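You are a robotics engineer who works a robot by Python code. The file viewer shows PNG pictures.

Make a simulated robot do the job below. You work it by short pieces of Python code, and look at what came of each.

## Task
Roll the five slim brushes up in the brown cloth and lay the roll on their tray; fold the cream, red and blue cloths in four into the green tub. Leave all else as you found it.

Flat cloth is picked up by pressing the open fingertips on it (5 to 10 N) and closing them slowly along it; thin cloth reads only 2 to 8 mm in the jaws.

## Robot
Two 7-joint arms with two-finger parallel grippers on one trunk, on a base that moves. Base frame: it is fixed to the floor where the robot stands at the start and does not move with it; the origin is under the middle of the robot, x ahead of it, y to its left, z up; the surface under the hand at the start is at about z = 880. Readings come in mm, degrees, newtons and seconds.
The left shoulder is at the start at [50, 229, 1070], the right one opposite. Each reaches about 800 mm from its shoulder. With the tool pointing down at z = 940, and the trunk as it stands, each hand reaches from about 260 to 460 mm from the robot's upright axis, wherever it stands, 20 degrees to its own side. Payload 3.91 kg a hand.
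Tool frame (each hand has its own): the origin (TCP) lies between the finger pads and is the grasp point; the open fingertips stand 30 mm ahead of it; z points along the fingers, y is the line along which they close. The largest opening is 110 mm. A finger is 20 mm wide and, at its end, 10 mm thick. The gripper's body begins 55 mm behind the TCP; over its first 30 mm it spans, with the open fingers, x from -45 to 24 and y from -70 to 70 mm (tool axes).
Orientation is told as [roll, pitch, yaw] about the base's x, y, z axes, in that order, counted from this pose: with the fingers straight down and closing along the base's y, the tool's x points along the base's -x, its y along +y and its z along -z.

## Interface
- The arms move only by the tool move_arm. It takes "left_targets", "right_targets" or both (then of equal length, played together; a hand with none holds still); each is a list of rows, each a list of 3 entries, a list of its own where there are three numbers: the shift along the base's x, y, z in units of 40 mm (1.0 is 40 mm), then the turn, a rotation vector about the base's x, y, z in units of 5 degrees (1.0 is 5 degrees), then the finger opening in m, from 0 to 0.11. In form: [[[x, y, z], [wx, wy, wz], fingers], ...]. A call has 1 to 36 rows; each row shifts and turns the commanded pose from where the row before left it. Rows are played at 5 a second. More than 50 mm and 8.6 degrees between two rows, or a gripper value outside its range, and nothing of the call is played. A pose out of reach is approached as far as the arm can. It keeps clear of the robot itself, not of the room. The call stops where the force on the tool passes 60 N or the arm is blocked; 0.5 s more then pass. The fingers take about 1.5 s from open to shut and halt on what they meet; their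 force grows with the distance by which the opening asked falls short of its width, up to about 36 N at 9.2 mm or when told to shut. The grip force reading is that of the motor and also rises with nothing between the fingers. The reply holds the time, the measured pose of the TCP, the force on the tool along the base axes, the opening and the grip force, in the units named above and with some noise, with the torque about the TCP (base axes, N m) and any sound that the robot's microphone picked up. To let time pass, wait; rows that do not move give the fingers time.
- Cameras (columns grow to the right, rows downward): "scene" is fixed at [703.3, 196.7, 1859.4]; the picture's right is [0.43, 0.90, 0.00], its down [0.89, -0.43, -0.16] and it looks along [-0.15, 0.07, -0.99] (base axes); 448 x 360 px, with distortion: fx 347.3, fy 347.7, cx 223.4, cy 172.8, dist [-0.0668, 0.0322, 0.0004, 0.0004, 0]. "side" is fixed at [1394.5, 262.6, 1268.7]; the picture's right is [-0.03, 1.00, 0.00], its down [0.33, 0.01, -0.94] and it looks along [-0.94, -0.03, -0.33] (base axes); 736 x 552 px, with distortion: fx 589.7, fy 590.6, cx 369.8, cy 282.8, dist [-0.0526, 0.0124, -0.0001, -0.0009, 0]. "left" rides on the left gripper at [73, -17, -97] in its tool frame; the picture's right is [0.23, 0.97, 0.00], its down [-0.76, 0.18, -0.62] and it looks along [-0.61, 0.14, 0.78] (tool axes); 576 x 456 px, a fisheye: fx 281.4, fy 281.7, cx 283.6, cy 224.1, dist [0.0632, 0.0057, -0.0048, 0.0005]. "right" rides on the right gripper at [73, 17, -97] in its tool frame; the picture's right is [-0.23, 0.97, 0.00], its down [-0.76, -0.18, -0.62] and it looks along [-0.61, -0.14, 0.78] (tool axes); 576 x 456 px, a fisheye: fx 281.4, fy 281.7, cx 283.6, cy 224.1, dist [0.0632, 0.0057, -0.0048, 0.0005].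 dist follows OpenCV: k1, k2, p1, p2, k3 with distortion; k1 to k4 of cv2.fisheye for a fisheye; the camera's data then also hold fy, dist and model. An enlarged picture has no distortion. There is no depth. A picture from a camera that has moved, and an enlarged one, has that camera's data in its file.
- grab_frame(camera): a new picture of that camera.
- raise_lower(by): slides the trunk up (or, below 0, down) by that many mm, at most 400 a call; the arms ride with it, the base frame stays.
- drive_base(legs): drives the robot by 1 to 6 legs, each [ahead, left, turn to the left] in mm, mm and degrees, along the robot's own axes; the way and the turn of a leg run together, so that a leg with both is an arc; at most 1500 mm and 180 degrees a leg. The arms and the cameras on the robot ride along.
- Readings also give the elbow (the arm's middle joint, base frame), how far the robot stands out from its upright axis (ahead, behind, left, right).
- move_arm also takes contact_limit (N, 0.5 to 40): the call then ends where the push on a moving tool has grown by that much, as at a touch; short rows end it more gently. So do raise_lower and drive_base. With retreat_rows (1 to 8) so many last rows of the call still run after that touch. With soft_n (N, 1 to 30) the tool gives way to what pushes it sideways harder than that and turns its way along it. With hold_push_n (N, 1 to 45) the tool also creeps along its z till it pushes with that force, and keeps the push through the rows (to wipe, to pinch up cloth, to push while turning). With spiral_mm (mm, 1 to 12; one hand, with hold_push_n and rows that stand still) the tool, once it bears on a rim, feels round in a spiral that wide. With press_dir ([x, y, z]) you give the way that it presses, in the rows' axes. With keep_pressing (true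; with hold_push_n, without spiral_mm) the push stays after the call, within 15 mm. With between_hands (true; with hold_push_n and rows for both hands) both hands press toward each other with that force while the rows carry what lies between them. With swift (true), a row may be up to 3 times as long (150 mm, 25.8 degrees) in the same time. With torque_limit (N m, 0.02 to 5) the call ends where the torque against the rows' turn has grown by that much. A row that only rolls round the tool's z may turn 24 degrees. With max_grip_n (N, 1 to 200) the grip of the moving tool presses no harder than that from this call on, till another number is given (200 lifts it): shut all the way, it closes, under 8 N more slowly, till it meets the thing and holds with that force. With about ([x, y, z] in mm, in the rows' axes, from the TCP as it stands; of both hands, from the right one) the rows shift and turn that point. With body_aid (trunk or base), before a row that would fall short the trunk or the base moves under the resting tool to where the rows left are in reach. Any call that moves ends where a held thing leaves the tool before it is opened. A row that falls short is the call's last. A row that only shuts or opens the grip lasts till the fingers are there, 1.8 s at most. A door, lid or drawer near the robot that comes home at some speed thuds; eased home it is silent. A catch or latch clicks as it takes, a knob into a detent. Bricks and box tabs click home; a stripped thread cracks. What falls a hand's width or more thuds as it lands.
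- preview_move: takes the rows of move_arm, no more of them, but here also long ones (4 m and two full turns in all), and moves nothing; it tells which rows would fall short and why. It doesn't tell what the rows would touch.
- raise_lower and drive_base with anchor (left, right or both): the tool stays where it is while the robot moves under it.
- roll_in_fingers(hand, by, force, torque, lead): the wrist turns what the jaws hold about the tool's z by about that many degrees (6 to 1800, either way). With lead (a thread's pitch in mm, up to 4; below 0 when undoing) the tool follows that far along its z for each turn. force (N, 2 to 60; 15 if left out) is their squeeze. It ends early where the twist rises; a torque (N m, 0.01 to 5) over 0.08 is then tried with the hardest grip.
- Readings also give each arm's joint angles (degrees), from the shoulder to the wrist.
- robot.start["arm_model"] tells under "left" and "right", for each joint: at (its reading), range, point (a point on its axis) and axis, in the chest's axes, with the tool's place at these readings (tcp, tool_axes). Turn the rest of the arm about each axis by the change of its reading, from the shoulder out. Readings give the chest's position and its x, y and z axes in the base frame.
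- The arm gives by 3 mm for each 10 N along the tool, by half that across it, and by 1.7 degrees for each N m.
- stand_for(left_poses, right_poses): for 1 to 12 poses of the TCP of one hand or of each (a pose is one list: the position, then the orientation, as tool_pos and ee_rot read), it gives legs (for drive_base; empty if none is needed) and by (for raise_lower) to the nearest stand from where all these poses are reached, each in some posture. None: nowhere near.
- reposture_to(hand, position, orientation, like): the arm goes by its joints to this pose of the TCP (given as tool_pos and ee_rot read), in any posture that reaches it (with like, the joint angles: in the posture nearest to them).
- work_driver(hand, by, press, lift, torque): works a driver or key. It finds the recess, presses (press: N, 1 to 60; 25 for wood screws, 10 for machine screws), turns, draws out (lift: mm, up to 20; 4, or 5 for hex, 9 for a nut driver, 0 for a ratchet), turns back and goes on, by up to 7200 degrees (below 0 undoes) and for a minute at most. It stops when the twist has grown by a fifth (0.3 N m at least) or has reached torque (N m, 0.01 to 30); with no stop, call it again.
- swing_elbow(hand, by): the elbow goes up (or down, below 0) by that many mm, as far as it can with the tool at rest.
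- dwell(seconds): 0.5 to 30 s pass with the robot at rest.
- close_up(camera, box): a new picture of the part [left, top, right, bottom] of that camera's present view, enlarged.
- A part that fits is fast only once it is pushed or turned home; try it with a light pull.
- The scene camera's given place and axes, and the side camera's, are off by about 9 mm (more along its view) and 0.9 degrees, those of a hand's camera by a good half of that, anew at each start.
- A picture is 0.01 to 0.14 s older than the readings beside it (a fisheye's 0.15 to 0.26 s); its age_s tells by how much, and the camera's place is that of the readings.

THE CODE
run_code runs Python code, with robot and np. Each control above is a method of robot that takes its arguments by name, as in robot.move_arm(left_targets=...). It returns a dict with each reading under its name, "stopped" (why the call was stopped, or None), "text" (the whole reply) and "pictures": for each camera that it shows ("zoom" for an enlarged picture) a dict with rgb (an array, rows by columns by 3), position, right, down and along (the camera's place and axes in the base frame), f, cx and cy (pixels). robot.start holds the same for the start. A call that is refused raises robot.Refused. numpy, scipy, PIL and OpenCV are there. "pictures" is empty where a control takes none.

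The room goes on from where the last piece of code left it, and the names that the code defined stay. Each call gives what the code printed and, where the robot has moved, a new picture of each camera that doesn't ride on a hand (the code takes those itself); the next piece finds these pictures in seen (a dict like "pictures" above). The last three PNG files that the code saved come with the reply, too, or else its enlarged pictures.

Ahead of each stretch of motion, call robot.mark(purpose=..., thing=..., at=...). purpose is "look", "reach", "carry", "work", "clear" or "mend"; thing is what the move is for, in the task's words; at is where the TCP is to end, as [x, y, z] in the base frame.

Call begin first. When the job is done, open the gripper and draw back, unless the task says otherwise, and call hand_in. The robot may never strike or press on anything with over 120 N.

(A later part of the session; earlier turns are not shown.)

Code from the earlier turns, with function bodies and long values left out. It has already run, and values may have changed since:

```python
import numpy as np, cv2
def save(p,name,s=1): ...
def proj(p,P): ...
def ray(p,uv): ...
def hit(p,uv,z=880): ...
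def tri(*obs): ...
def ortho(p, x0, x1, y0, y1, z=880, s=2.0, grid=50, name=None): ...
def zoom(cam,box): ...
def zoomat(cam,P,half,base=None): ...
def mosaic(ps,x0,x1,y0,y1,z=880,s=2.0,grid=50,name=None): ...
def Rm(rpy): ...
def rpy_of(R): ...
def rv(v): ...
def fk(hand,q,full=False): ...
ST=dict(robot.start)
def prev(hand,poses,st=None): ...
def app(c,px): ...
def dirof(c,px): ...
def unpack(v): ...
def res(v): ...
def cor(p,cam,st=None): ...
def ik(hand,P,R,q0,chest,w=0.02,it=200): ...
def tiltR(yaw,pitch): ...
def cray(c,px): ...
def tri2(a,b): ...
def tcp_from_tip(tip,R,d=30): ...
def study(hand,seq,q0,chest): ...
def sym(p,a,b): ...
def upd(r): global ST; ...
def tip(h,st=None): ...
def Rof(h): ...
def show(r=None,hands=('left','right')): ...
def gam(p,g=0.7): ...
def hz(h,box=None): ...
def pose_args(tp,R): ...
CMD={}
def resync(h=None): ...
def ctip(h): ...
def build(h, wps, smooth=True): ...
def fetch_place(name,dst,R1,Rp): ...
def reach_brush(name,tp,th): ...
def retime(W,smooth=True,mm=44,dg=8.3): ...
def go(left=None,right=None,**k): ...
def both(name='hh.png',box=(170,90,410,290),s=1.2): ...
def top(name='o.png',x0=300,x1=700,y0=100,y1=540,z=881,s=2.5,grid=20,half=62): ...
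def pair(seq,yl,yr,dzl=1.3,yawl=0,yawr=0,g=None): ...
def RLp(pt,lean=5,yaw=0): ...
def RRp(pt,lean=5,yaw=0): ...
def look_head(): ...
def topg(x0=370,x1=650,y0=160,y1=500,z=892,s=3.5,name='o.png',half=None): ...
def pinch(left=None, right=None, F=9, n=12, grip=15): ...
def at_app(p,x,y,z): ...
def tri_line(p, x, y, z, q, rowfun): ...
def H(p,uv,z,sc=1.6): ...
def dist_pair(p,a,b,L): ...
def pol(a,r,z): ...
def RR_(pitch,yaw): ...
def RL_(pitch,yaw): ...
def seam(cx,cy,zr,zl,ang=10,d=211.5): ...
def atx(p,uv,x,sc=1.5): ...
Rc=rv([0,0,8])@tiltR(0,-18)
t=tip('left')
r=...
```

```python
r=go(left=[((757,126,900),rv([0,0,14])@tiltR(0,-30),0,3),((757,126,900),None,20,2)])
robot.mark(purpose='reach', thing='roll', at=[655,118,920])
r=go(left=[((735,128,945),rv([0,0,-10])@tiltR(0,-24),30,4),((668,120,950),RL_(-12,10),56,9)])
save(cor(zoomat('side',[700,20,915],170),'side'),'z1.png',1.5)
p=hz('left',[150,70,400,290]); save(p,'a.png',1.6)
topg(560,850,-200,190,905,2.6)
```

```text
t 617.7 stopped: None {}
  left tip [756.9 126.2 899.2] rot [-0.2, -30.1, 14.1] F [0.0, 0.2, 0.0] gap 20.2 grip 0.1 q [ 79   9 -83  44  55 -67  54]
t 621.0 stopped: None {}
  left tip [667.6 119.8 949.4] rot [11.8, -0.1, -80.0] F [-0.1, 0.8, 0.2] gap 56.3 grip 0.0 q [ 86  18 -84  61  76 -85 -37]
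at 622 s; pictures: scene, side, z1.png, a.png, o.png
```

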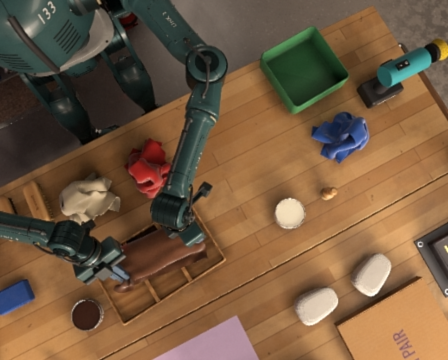

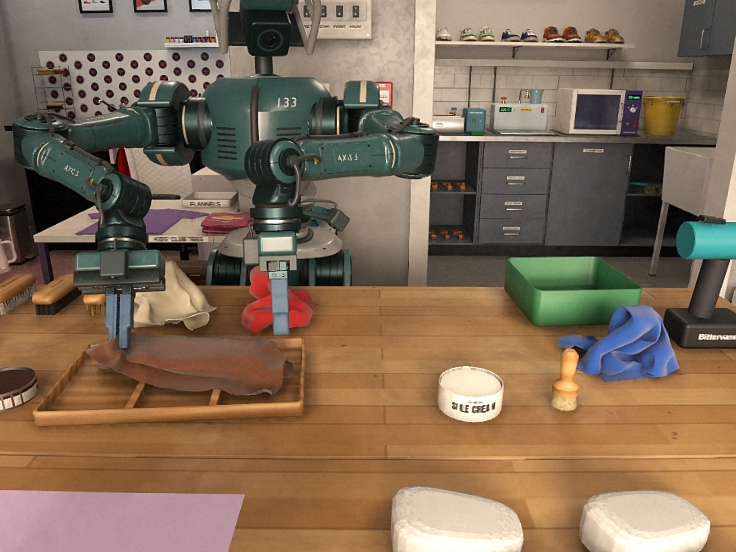

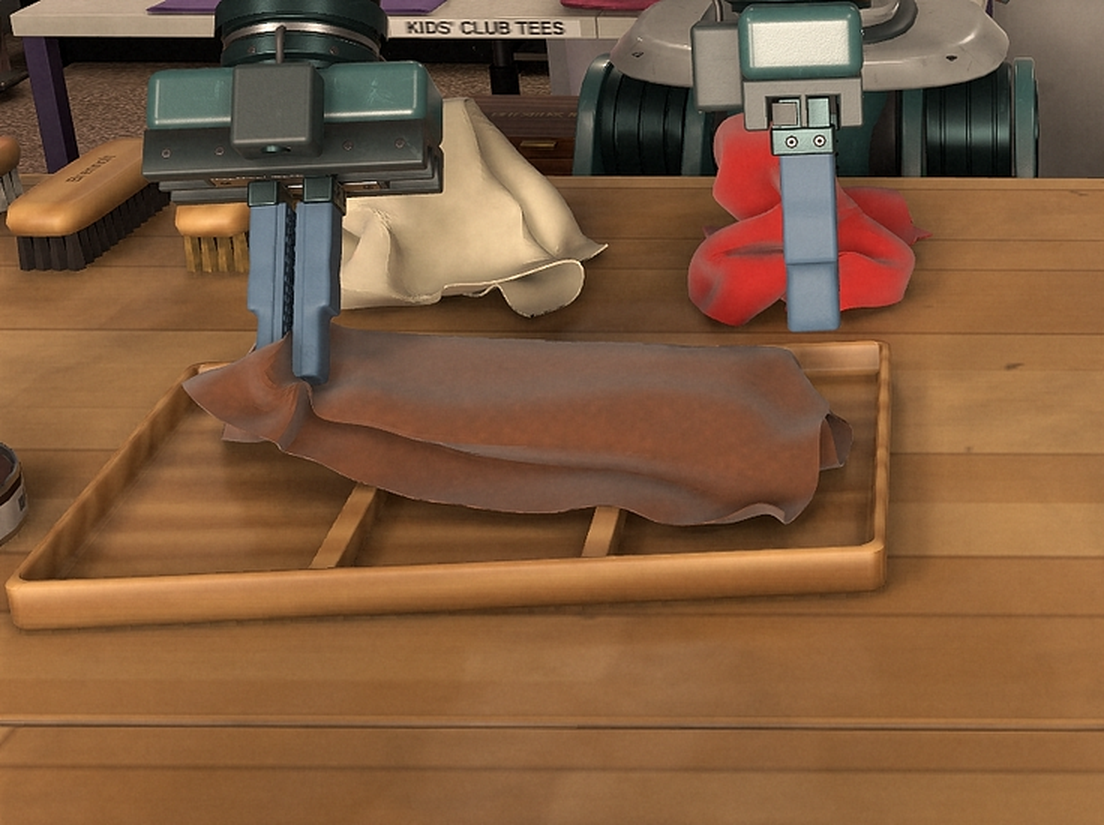

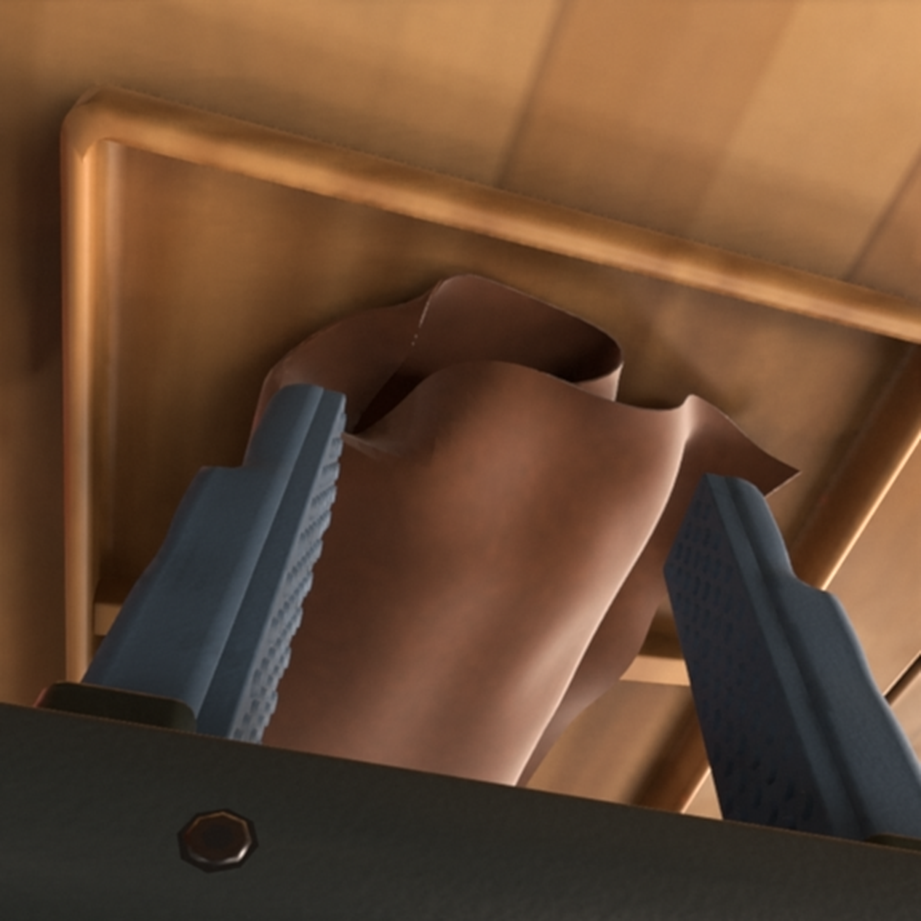

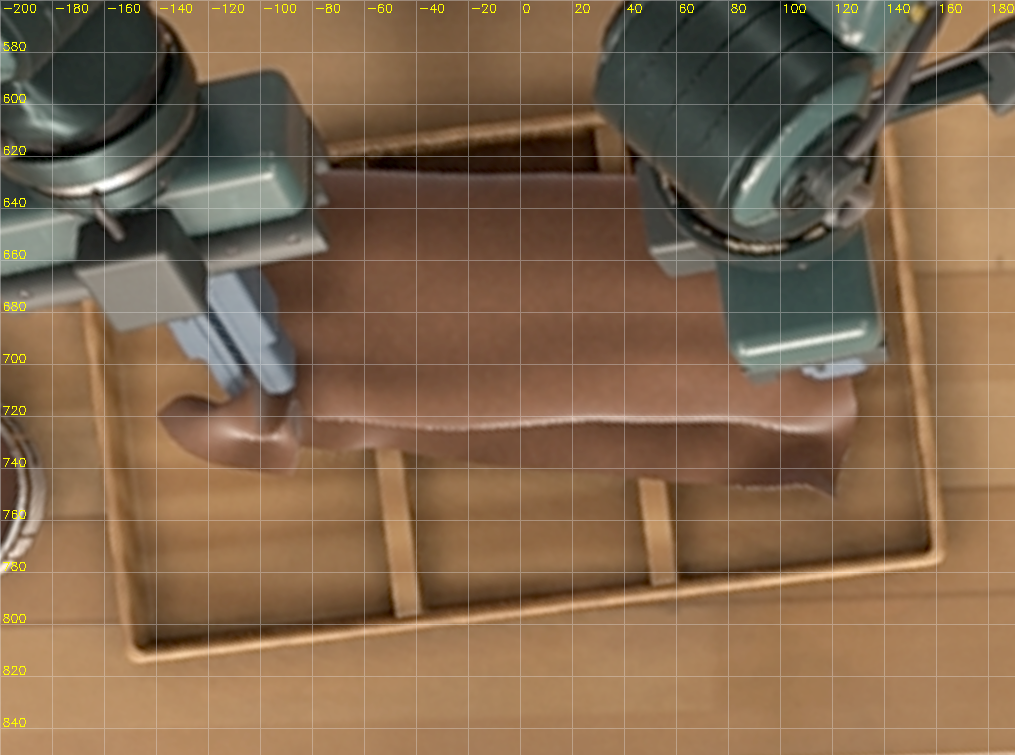

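```python
ps=cor(zoomat('side',[670,115,905],45),'side'); save(ps,'z1.png',1.5)
for nm,uv,zs in [('loop front',(620,370),[900,908,916]),('loop bottom',(460,277),[890,896,902]),('back end',(275,372),[900,910,920]),('dip',(345,435),[905,915,925]),('top side',(480,362),[915,922,930]),('bulge',(690,397),[900,910]),('corner',(800,470),[888,895])]:
    print(nm,[H(p,uv,z) for z in zs])
    print('   side px',[np.round(np.array(proj(ps,H(p,uv,z))).ravel()*1.5) for z in zs])
```

```text
loop front [array([700.7, 127.3, 900. ]), array([696.5, 129.7, 908. ]), array([692.4, 132.2, 916. ])]
   side px [array([632., 595.]), array([658., 512.]), array([684., 429.])]
loop bottom [array([663.9, 131.2, 890. ]), array([662.1, 132.8, 896. ]), array([660.4, 134.4, 902. ])]
   side px [array([726., 520.]), array([741., 466.]), array([755., 412.])]
back end [array([633.1, 104.6, 900. ]), array([631.9, 109. , 910. ]), array([630.7, 113.4, 920. ])]
   side px [array([540., 317.]), array([575., 236.]), array([610., 155.])]
dip [array([649.,  98., 905.]), array([646.8, 102.9, 915. ]), array([644.6, 107.8, 925. ])]
   side px [array([455., 338.]), array([497., 252.]), array([538., 165.])]
top side [array([666.1, 124.7, 915. ]), array([663.7, 127.2, 922. ]), array([660.9, 130. , 930. ])]
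   side px [array([657., 329.]), array([680., 264.]), array([705., 189.])]
bulge [array([719.2, 126.8, 900. ]), array([712.9, 129.9, 910. ])]
   side px [array([598., 678.]), array([633., 566.])]
corner [array([766.7, 114.6, 888. ]), array([760.8, 117.1, 895. ])]
   side px [array([ 399., 1011.]), array([431., 920.])]
at 623 s; pictures: z1.png
```

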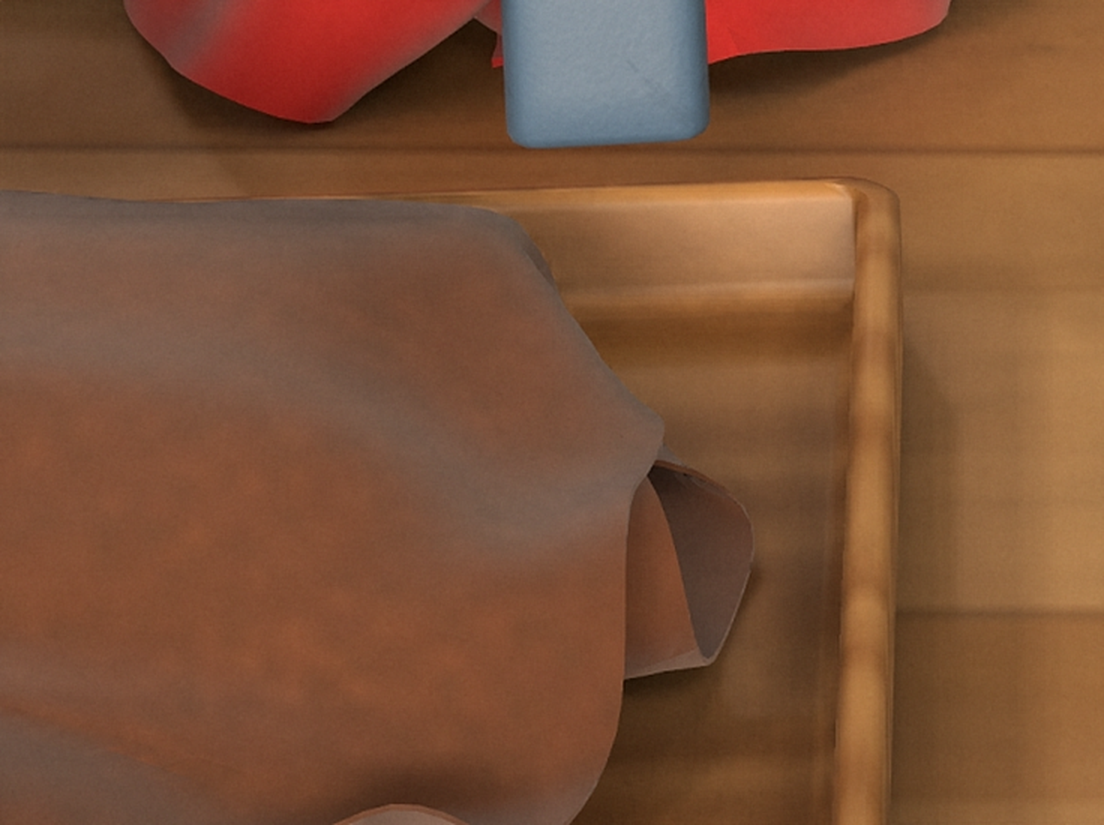

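```python
p=hz('left',[200,110,360,250]); save(p,'a.png',1.6)
R=Rof('left'); t=tip('left')
for s in (1,-1):
    P=t+s*R[:,1]*33
    print(np.round(P,1), np.round(np.array(proj(ps,P)).ravel()*1.5), np.round(np.array(proj(p,t+s*R[:,1]*28+R[:,0]*9)).ravel()*1.6))
```

```text
[699.4 125.4 956.2] [593. 117.] [826. 441.]
[635.7 114.2 942.7] [600.  -6.] [235. 312.]
at 623 s; pictures: a.png
```

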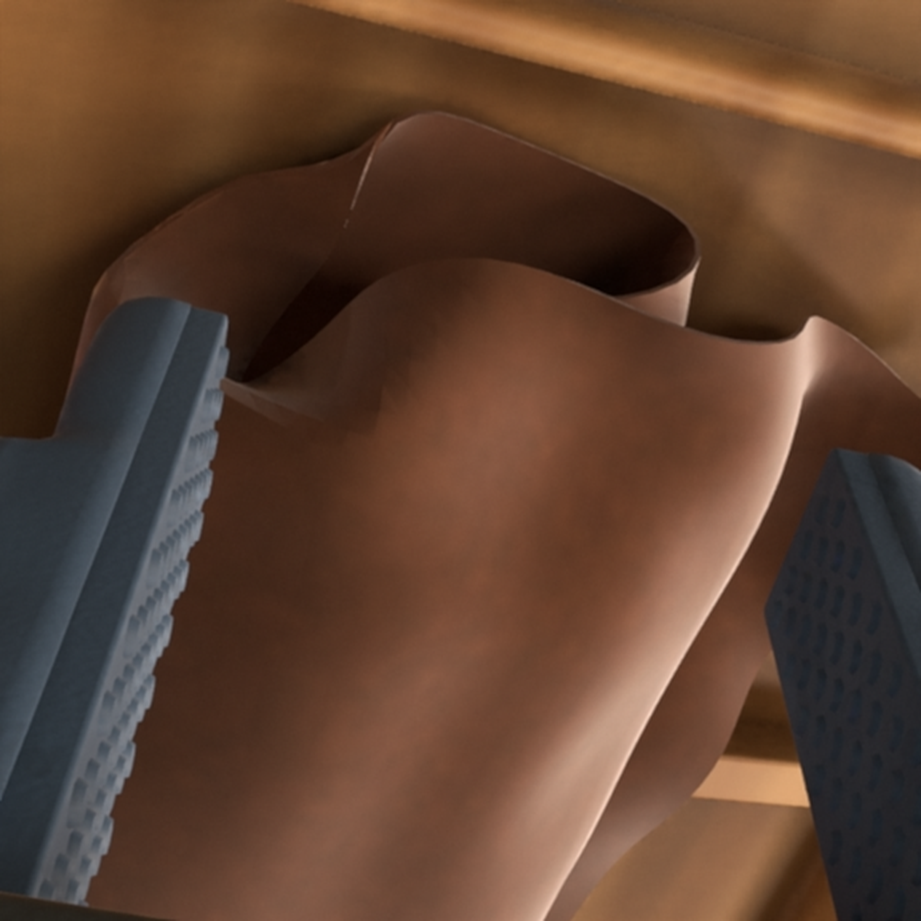

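```python
r=go(left=[((681,117,925),RL_(-5,10),62,3)])
r=go(left=[((681,116,892),RL_(-5,10),62,5)],contact_limit=2.5)
resync('left'); CMD['left'][2]=62
t=tip('left')
r=go(left=[((t[0]+1,t[1],t[2]+0.5),None,0,1)],max_grip_n=8)
r=robot.dwell(seconds=0.8); upd(r); print(ST['left_finger_gap'],ST['left_grasp_force'],ST['right_grasp_force'])
p=hz('left',[170,70,420,290]); save(p,'a.png',1.6)
save(cor(zoomat('side',[700,20,915],170),'side'),'z1.png',1.5)
```

```text
t 624.2 stopped: None {}
  left tip [680.1 117.  924.3] rot [4.8, 0.1, -79.8] F [-0.5, 0.6, 0.4] gap 61.7 grip 0.1 q [ 85   9 -83  41  79 -87 -48]
t 626.3 stopped: stopped in row 5 (left hand): the force on the tool changed by as much as was asked; the commanded pose now lies on the row's line, as far along as the tool got {}
  left tip [680.4 115.7 895.3] rot [4.8, 0.1, -79.8] F [-0.2, 1.0, 0.5] gap 61.7 grip 0.0 q [ 82   8 -83  39  78 -84 -49]
t 627.5 stopped: None {}
  left tip [682.1 115.5 895.4] rot [4.8, 0.1, -79.8] F [-0.2, 0.9, 0.0] gap 46.8 grip 0.1 q [ 82   8 -83  38  78 -84 -49]
33.7 0.1 36.0
at 628 s; pictures: scene, side, a.png, z1.png
```

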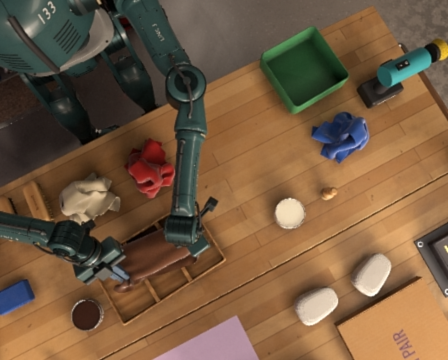

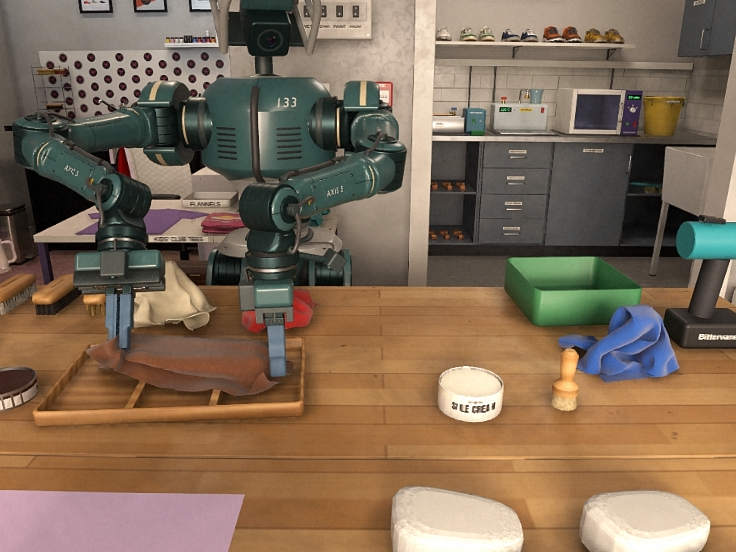

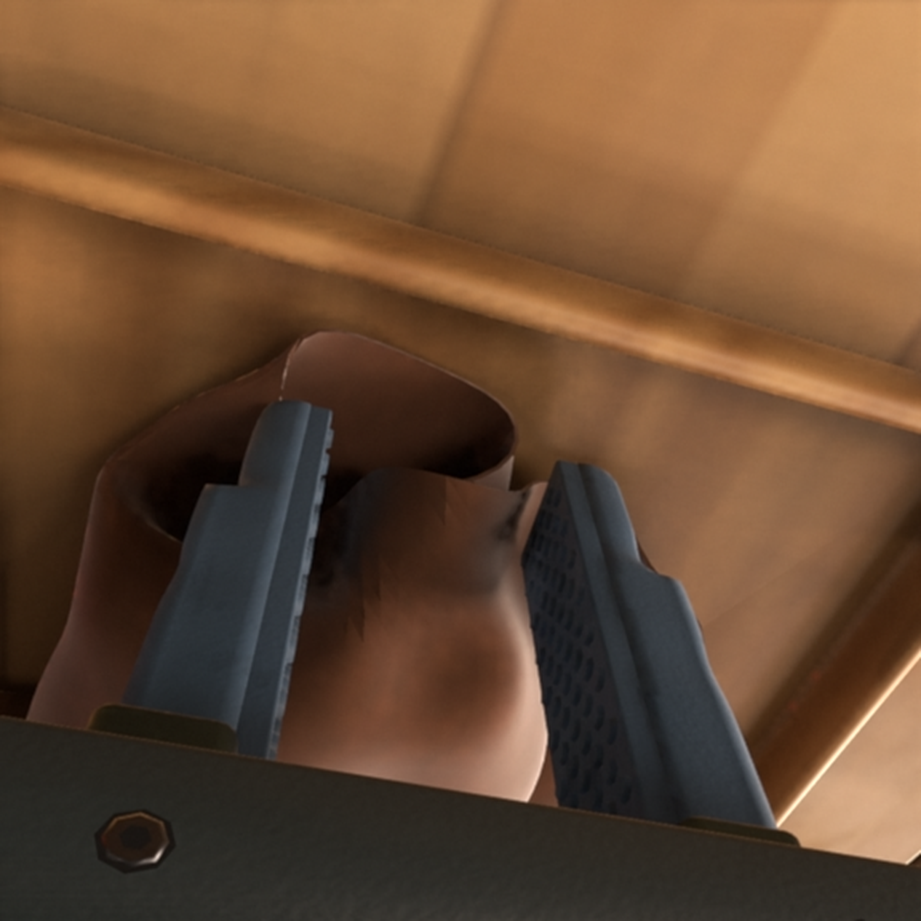

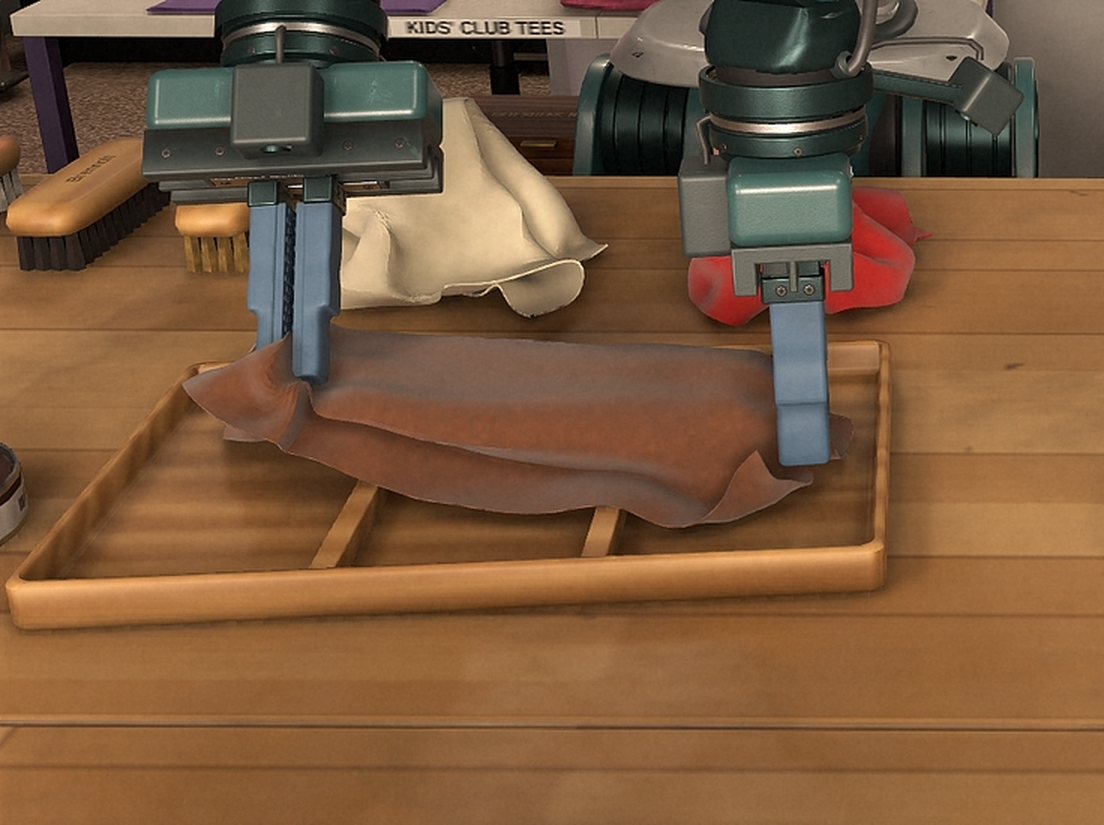

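```python
r=robot.dwell(seconds=0.6); upd(r); print(ST['left_finger_gap'],ST['left_grasp_force'],ST['right_grasp_force'])
p=hz('left',[170,70,420,290]); save(p,'a.png',1.6)
save(cor(zoomat('side',[700,20,915],170),'side'),'z1.png',1.5)
```

```text
23.0 0.6 36.0
at 630 s; pictures: scene, side, a.png, z1.png
```

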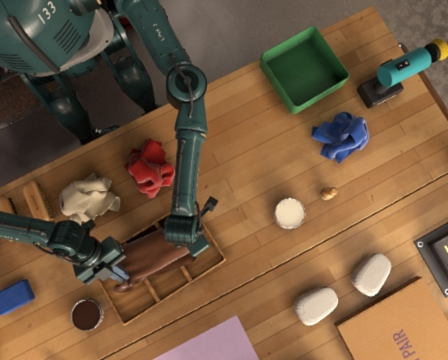

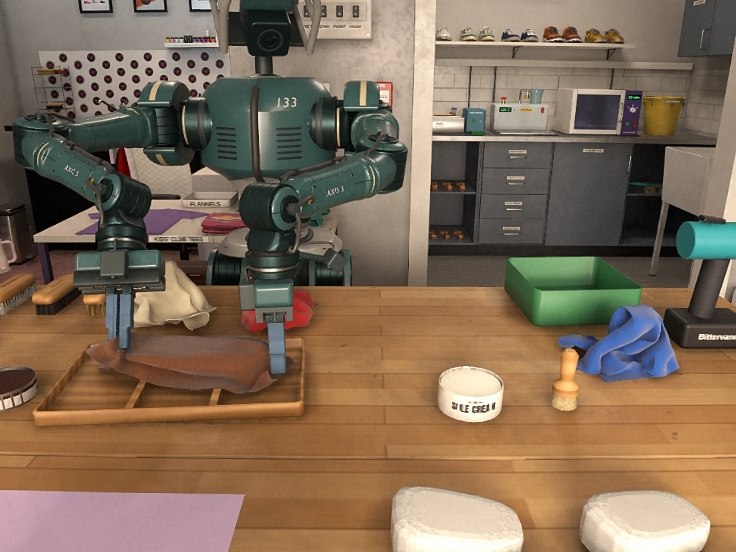

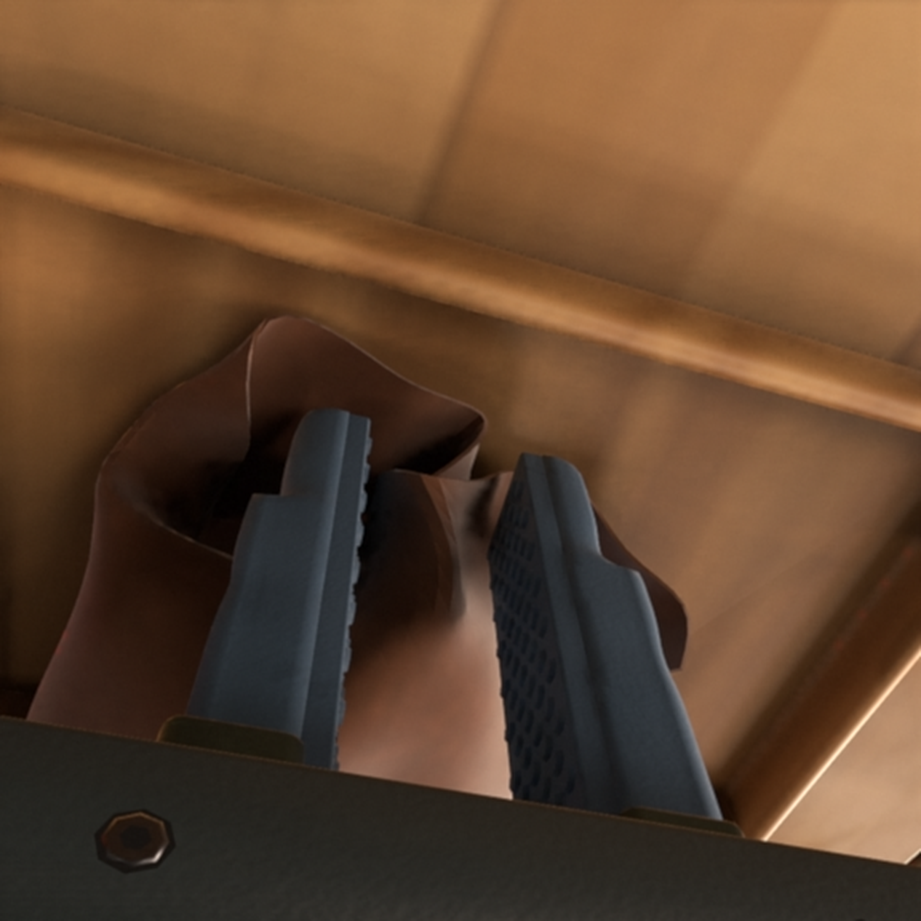

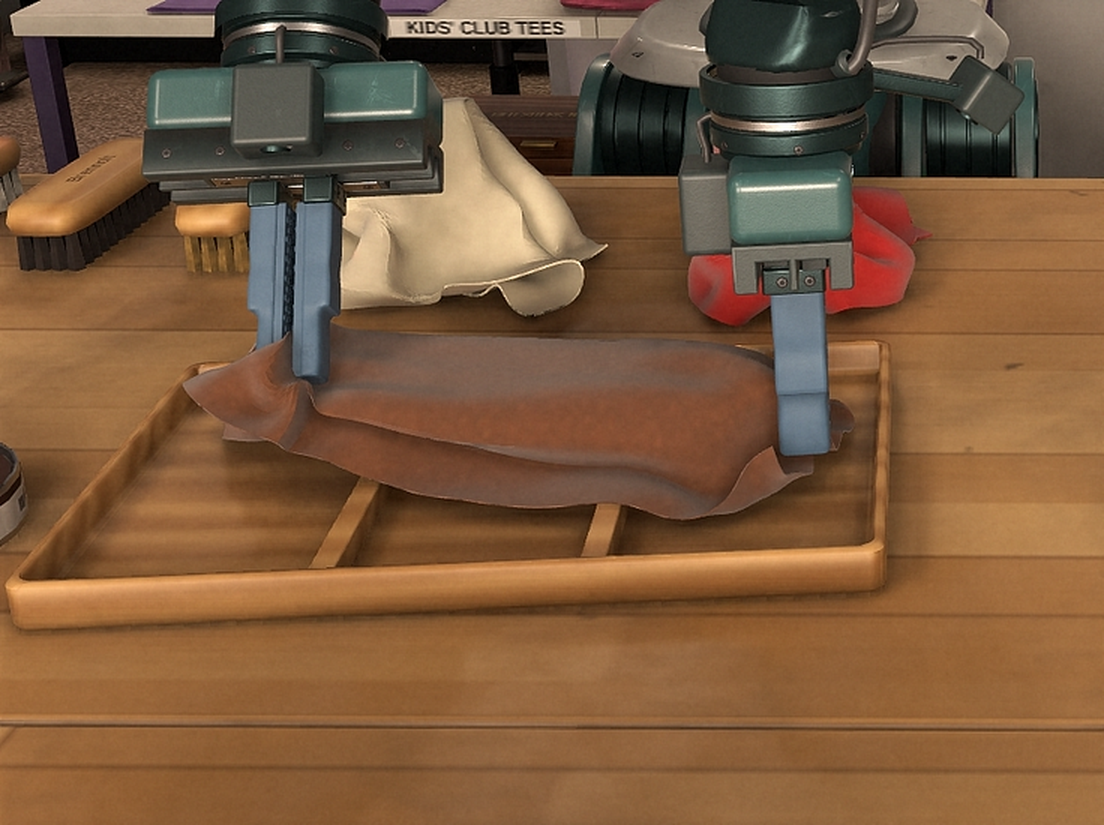

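```python
r=robot.dwell(seconds=1.4); upd(r); print(ST['left_finger_gap'],ST['left_grasp_force'],ST['right_grasp_force'])
p=hz('left',[170,70,420,290]); save(p,'a.png',1.6)
save(cor(zoomat('side',[700,20,915],170),'side'),'z1.png',1.5)
```

```text
3.1 8.0 35.7
at 631 s; pictures: scene, side, a.png, z1.png
```

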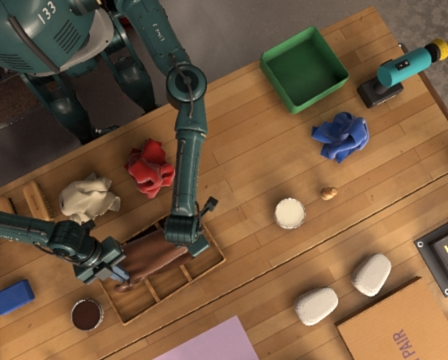

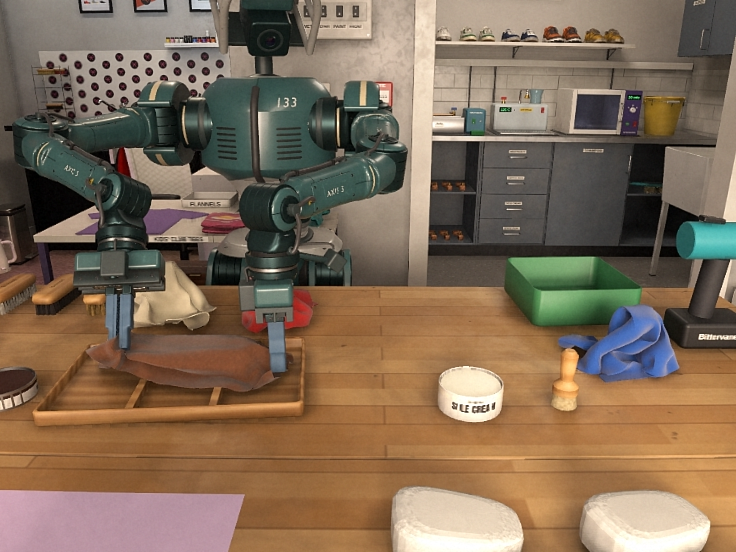

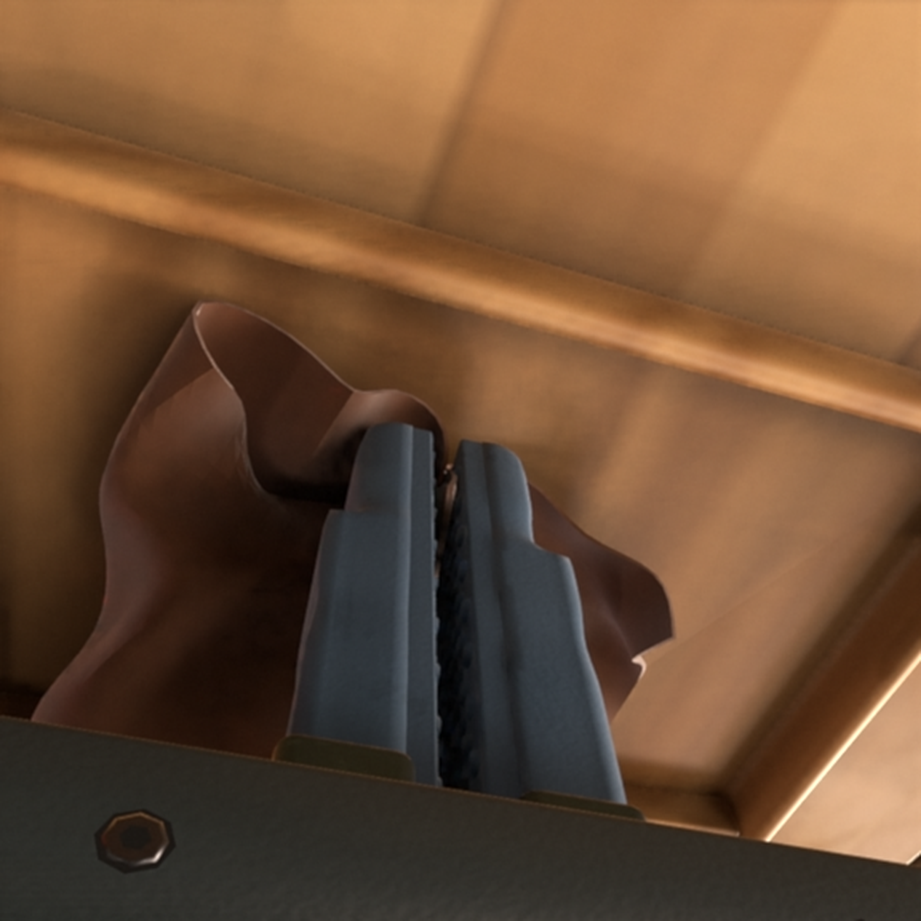

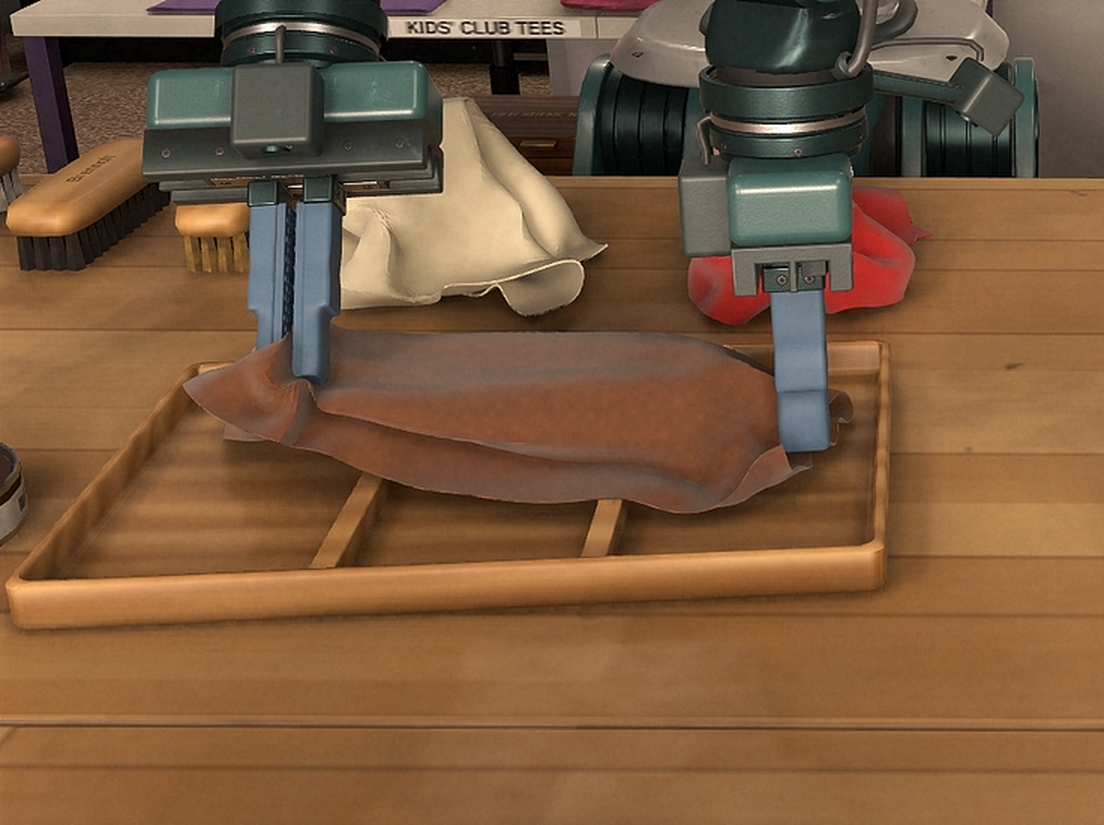

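```python
resync(); CMD['left'][2]=0; CMD['right'][2]=0
robot.mark(purpose='carry', thing='roll', at=[650,-90,1025])
R1,L1=seam(682,15,950,928,7,210); R2,L2=seam(645,11,1003,982,9,210.5)
r=go(right=[(R1,RR_(-28,9),0,4),(R2,RR_(-8,9),0,6)],left=[(L1,RL_(-4,9),0,4),(L2,RL_(4,9),0,6)],max_grip_n=200)
print(np.linalg.norm(tip('left')-tip('right')))
save(cor(zoomat('side',[650,10,945],170),'side'),'z1.png',1.5)
topg(540,830,-200,190,950,2.6)
both()
```

```text
t 633.9 stopped: None {}
  left tip [628.1 115.  982.1] rot [-4.2, 0.0, -81.1] F [-0.4, 0.7, -0.4] gap 2.6 grip 35.9 q [  88   14  -78   51   84 -101  -44]
  right tip [ 661.2  -91.6 1002.8] rot [-0.2, -7.9, 8.9] F [-0.2, 0.3, -0.9] gap 2.7 grip 36.0 q [ 96  12 -92  54  91 -86  33]
210.17730835031153
at 635 s; pictures: scene, side, z1.png, o.png, hh.png
```

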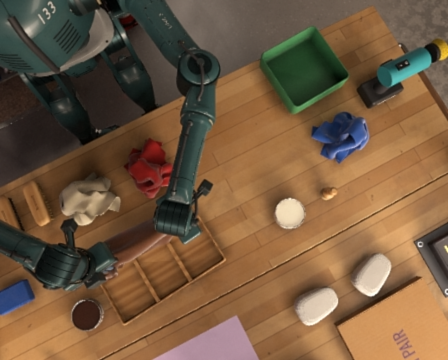

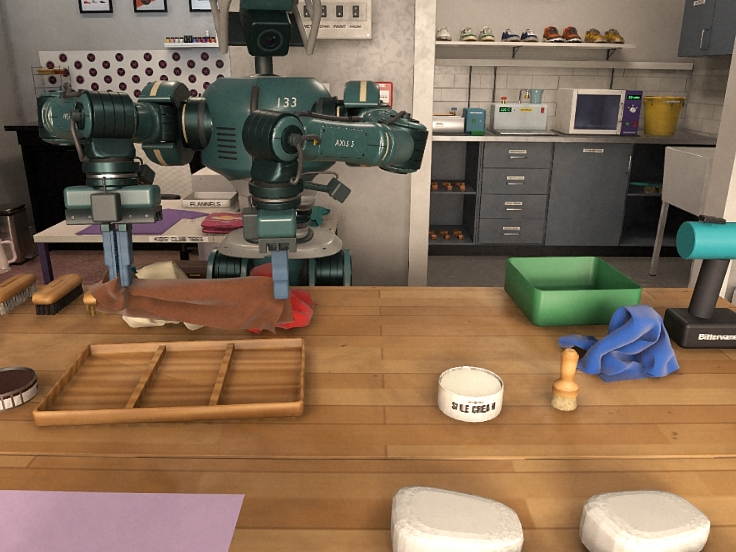

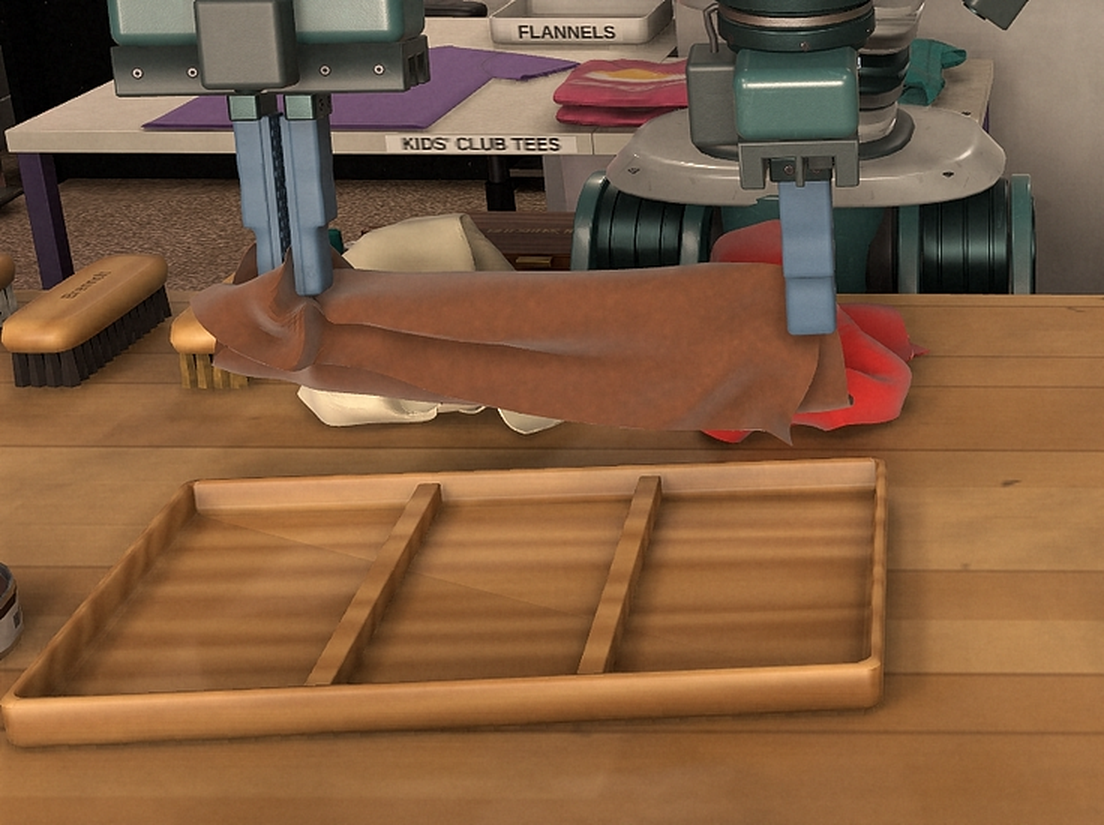

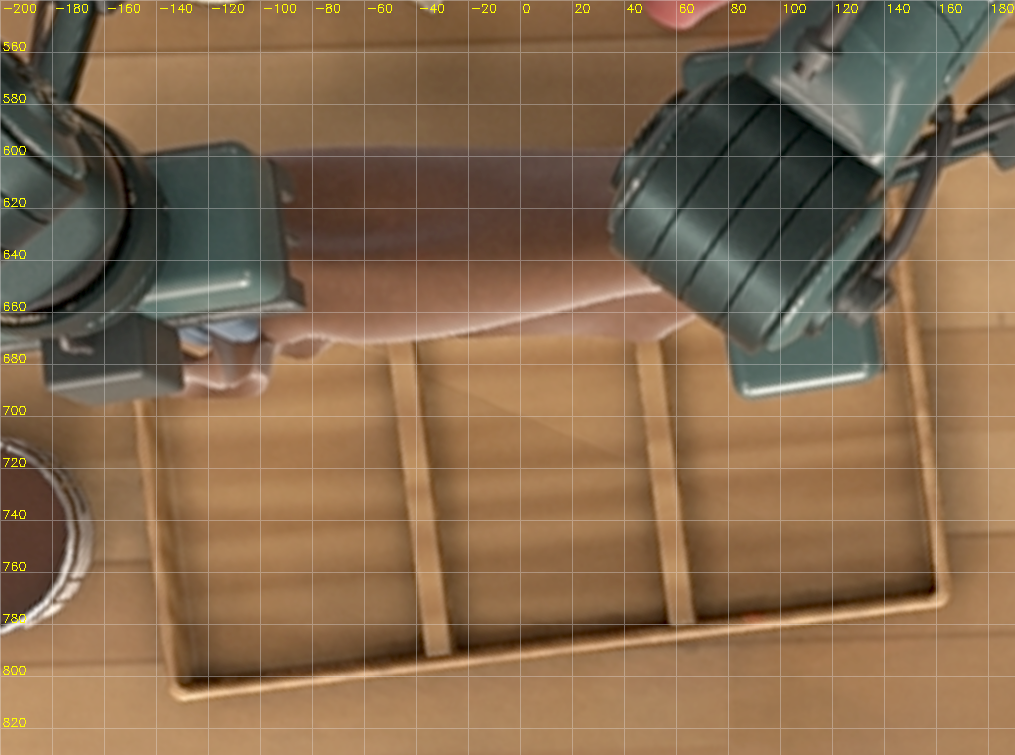

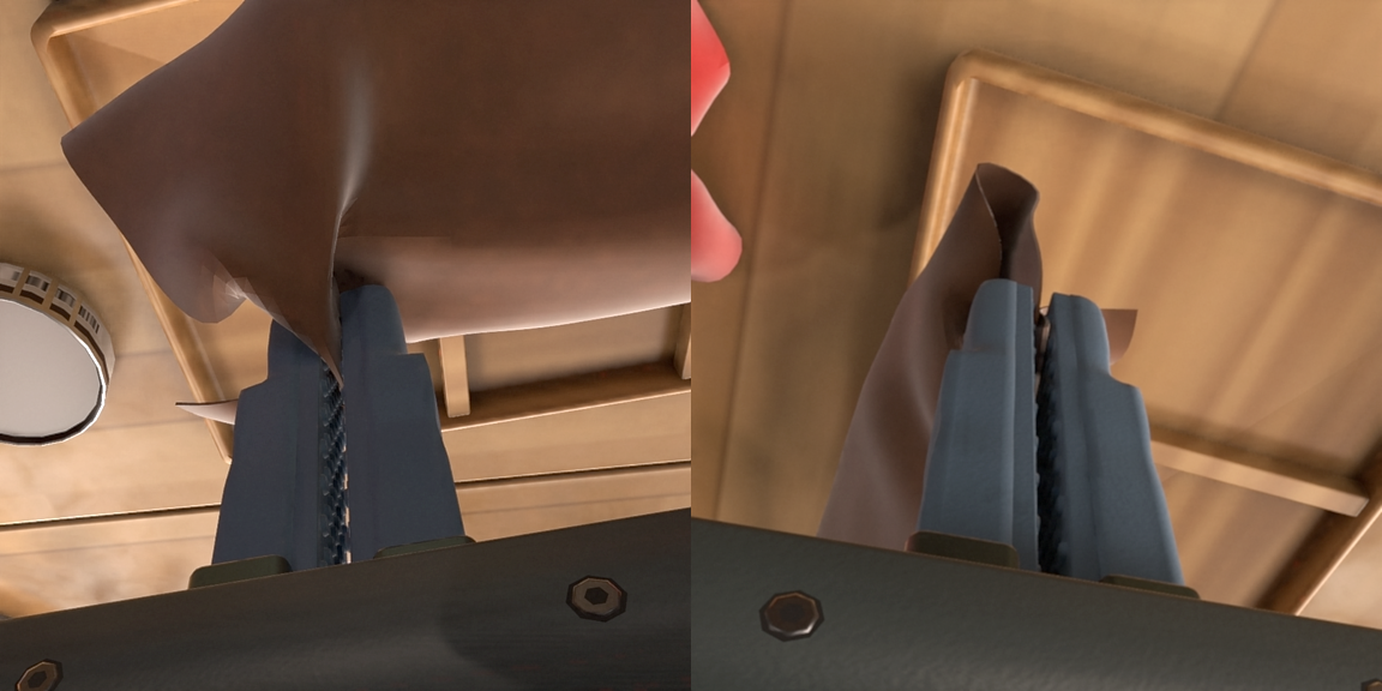

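```python
ps=cor(zoomat('side',[650,10,945],170),'side')
for nm,uv,x in [('tail -50',(430,386),668),('tail 0',(560,418),668),('tail 60',(680,430),668),('corner',(792,444),655),('bot R',(330,388),635),('bot R2',(430,399),632),('bot L',(830,410),625),('tipR',(313,296),668),('tipL',(810,334),638)]:
    print(nm,atx(ps,uv,x))
save(cor(zoomat('side',[650,-50,965],80),'side'),'z1.png',1.5)
save(cor(zoomat('side',[640,70,955],80),'side'),'z2.png',1.5)
```

```text
tail -50 [668.  -40.8 964.4]
tail 0 [668.   13.6 950.7]
tail 60 [668.   64.8 946.1]
corner [655.  109.7 934.5]
bot R [ 635.  -100.   948.5]
bot R2 [632.  -56.7 942.8]
bot L [625.  121.4 937.8]
tipR [ 668.   -85.7 1004.3]
tipL [638.  116.6 979.2]
at 635 s; pictures: z1.png, z2.png
```

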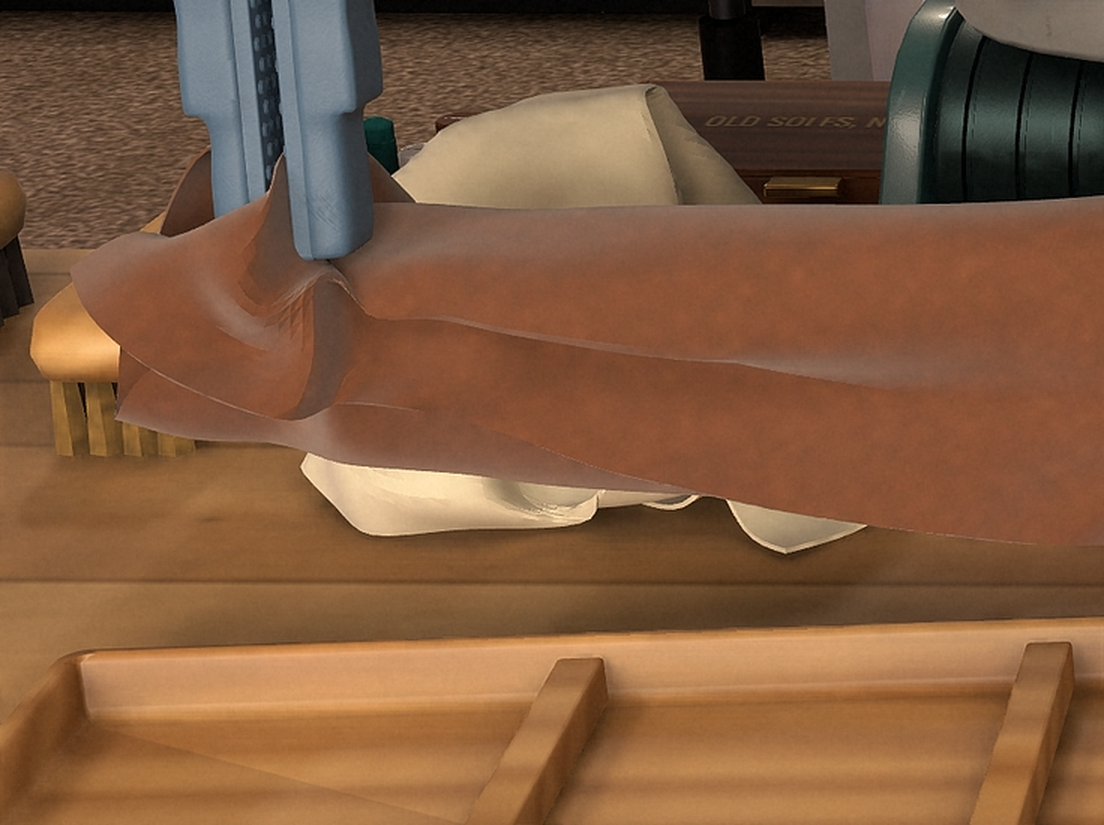

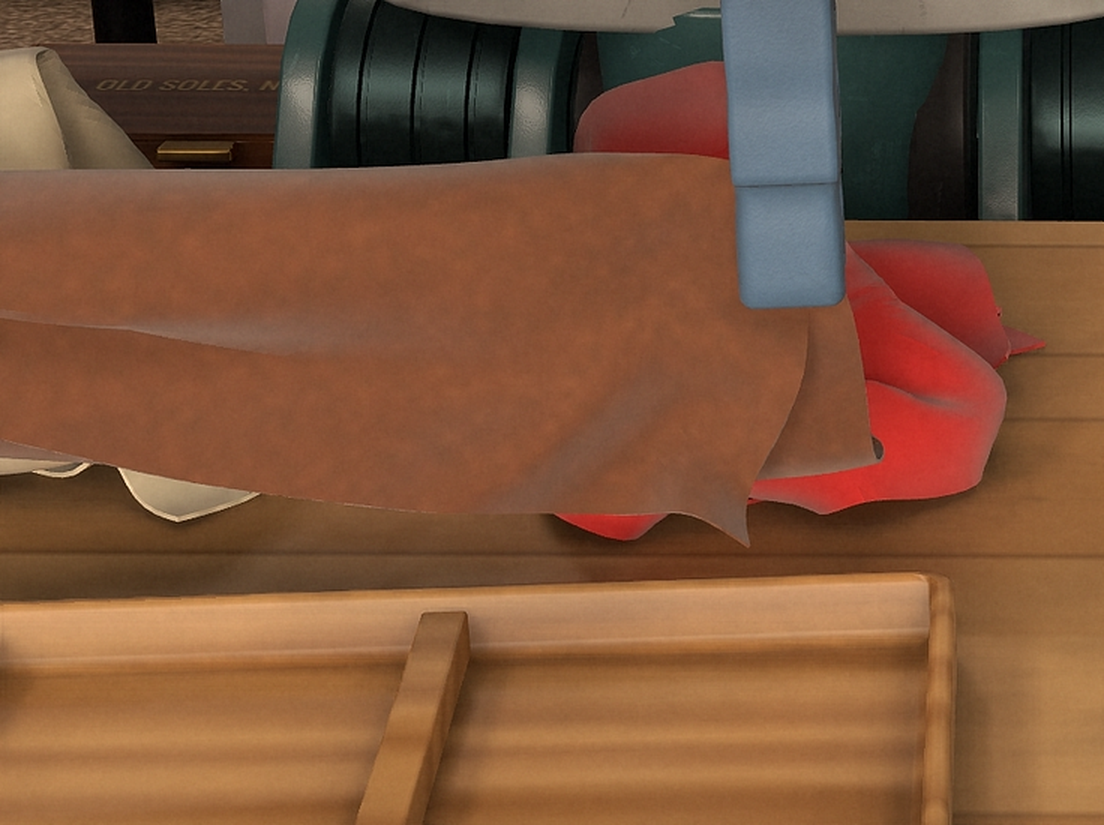

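```python
robot.mark(purpose='carry', thing='roll', at=[712,-85,962])
R1,L1=seam(706,17,975,955,8,210); R2,L2=seam(712,18,936,918,8,210)
r=go(right=[(R1,RR_(-20,8),0,5),(R2,RR_(-24,8),0,5)],left=[(L1,RL_(-10,8),0,5),(L2,RL_(-14,8),0,5)])
robot.mark(purpose='clear', thing='roll', at=[715,-100,1000])
r=go(right=[((R2[0]+2,R2[1]-6,R2[2]),None,22,2),((R2[0]-4,R2[1]-14,975),None,36,4)],left=[((L2[0]+4,L2[1],L2[2]),None,22,2),((L2[0]+8,L2[1]+6,965),None,30,4)])
save(cor(zoomat('side',[720,0,915],170),'side'),'z1.png',1.5)
topg(560,850,-200,190,905,2.6)
both()
```

```text
t 637.1 stopped: None {}
  left tip [697.1 122.1 918.7] rot [13.7, 0.0, -82.2] F [-0.2, 0.6, 0.2] gap 2.6 grip 36.1 q [ 84  14 -84  50  72 -80 -45]
  right tip [727.  -85.4 935.9] rot [0.1, -24.2, 7.9] F [0.2, 0.0, -0.1] gap 2.7 grip 36.5 q [ 89  11 -96  52  79 -65  36]
t 639.0 stopped: None {}
  left tip [705.3 127.8 965.6] rot [13.6, -0.1, -82.1] F [-0.2, 0.7, 0.1] gap 30.6 grip 0.1 q [ 88  13 -81  47  74 -84 -48]
  right tip [722.8 -99.7 975.3] rot [0.1, -24.3, 8.0] F [0.0, -0.3, -0.5] gap 36.0 grip 0.0 q [ 94  15 -96  56  82 -68  36]
at 639 s; pictures: scene, side, z1.png, o.png, hh.png
```

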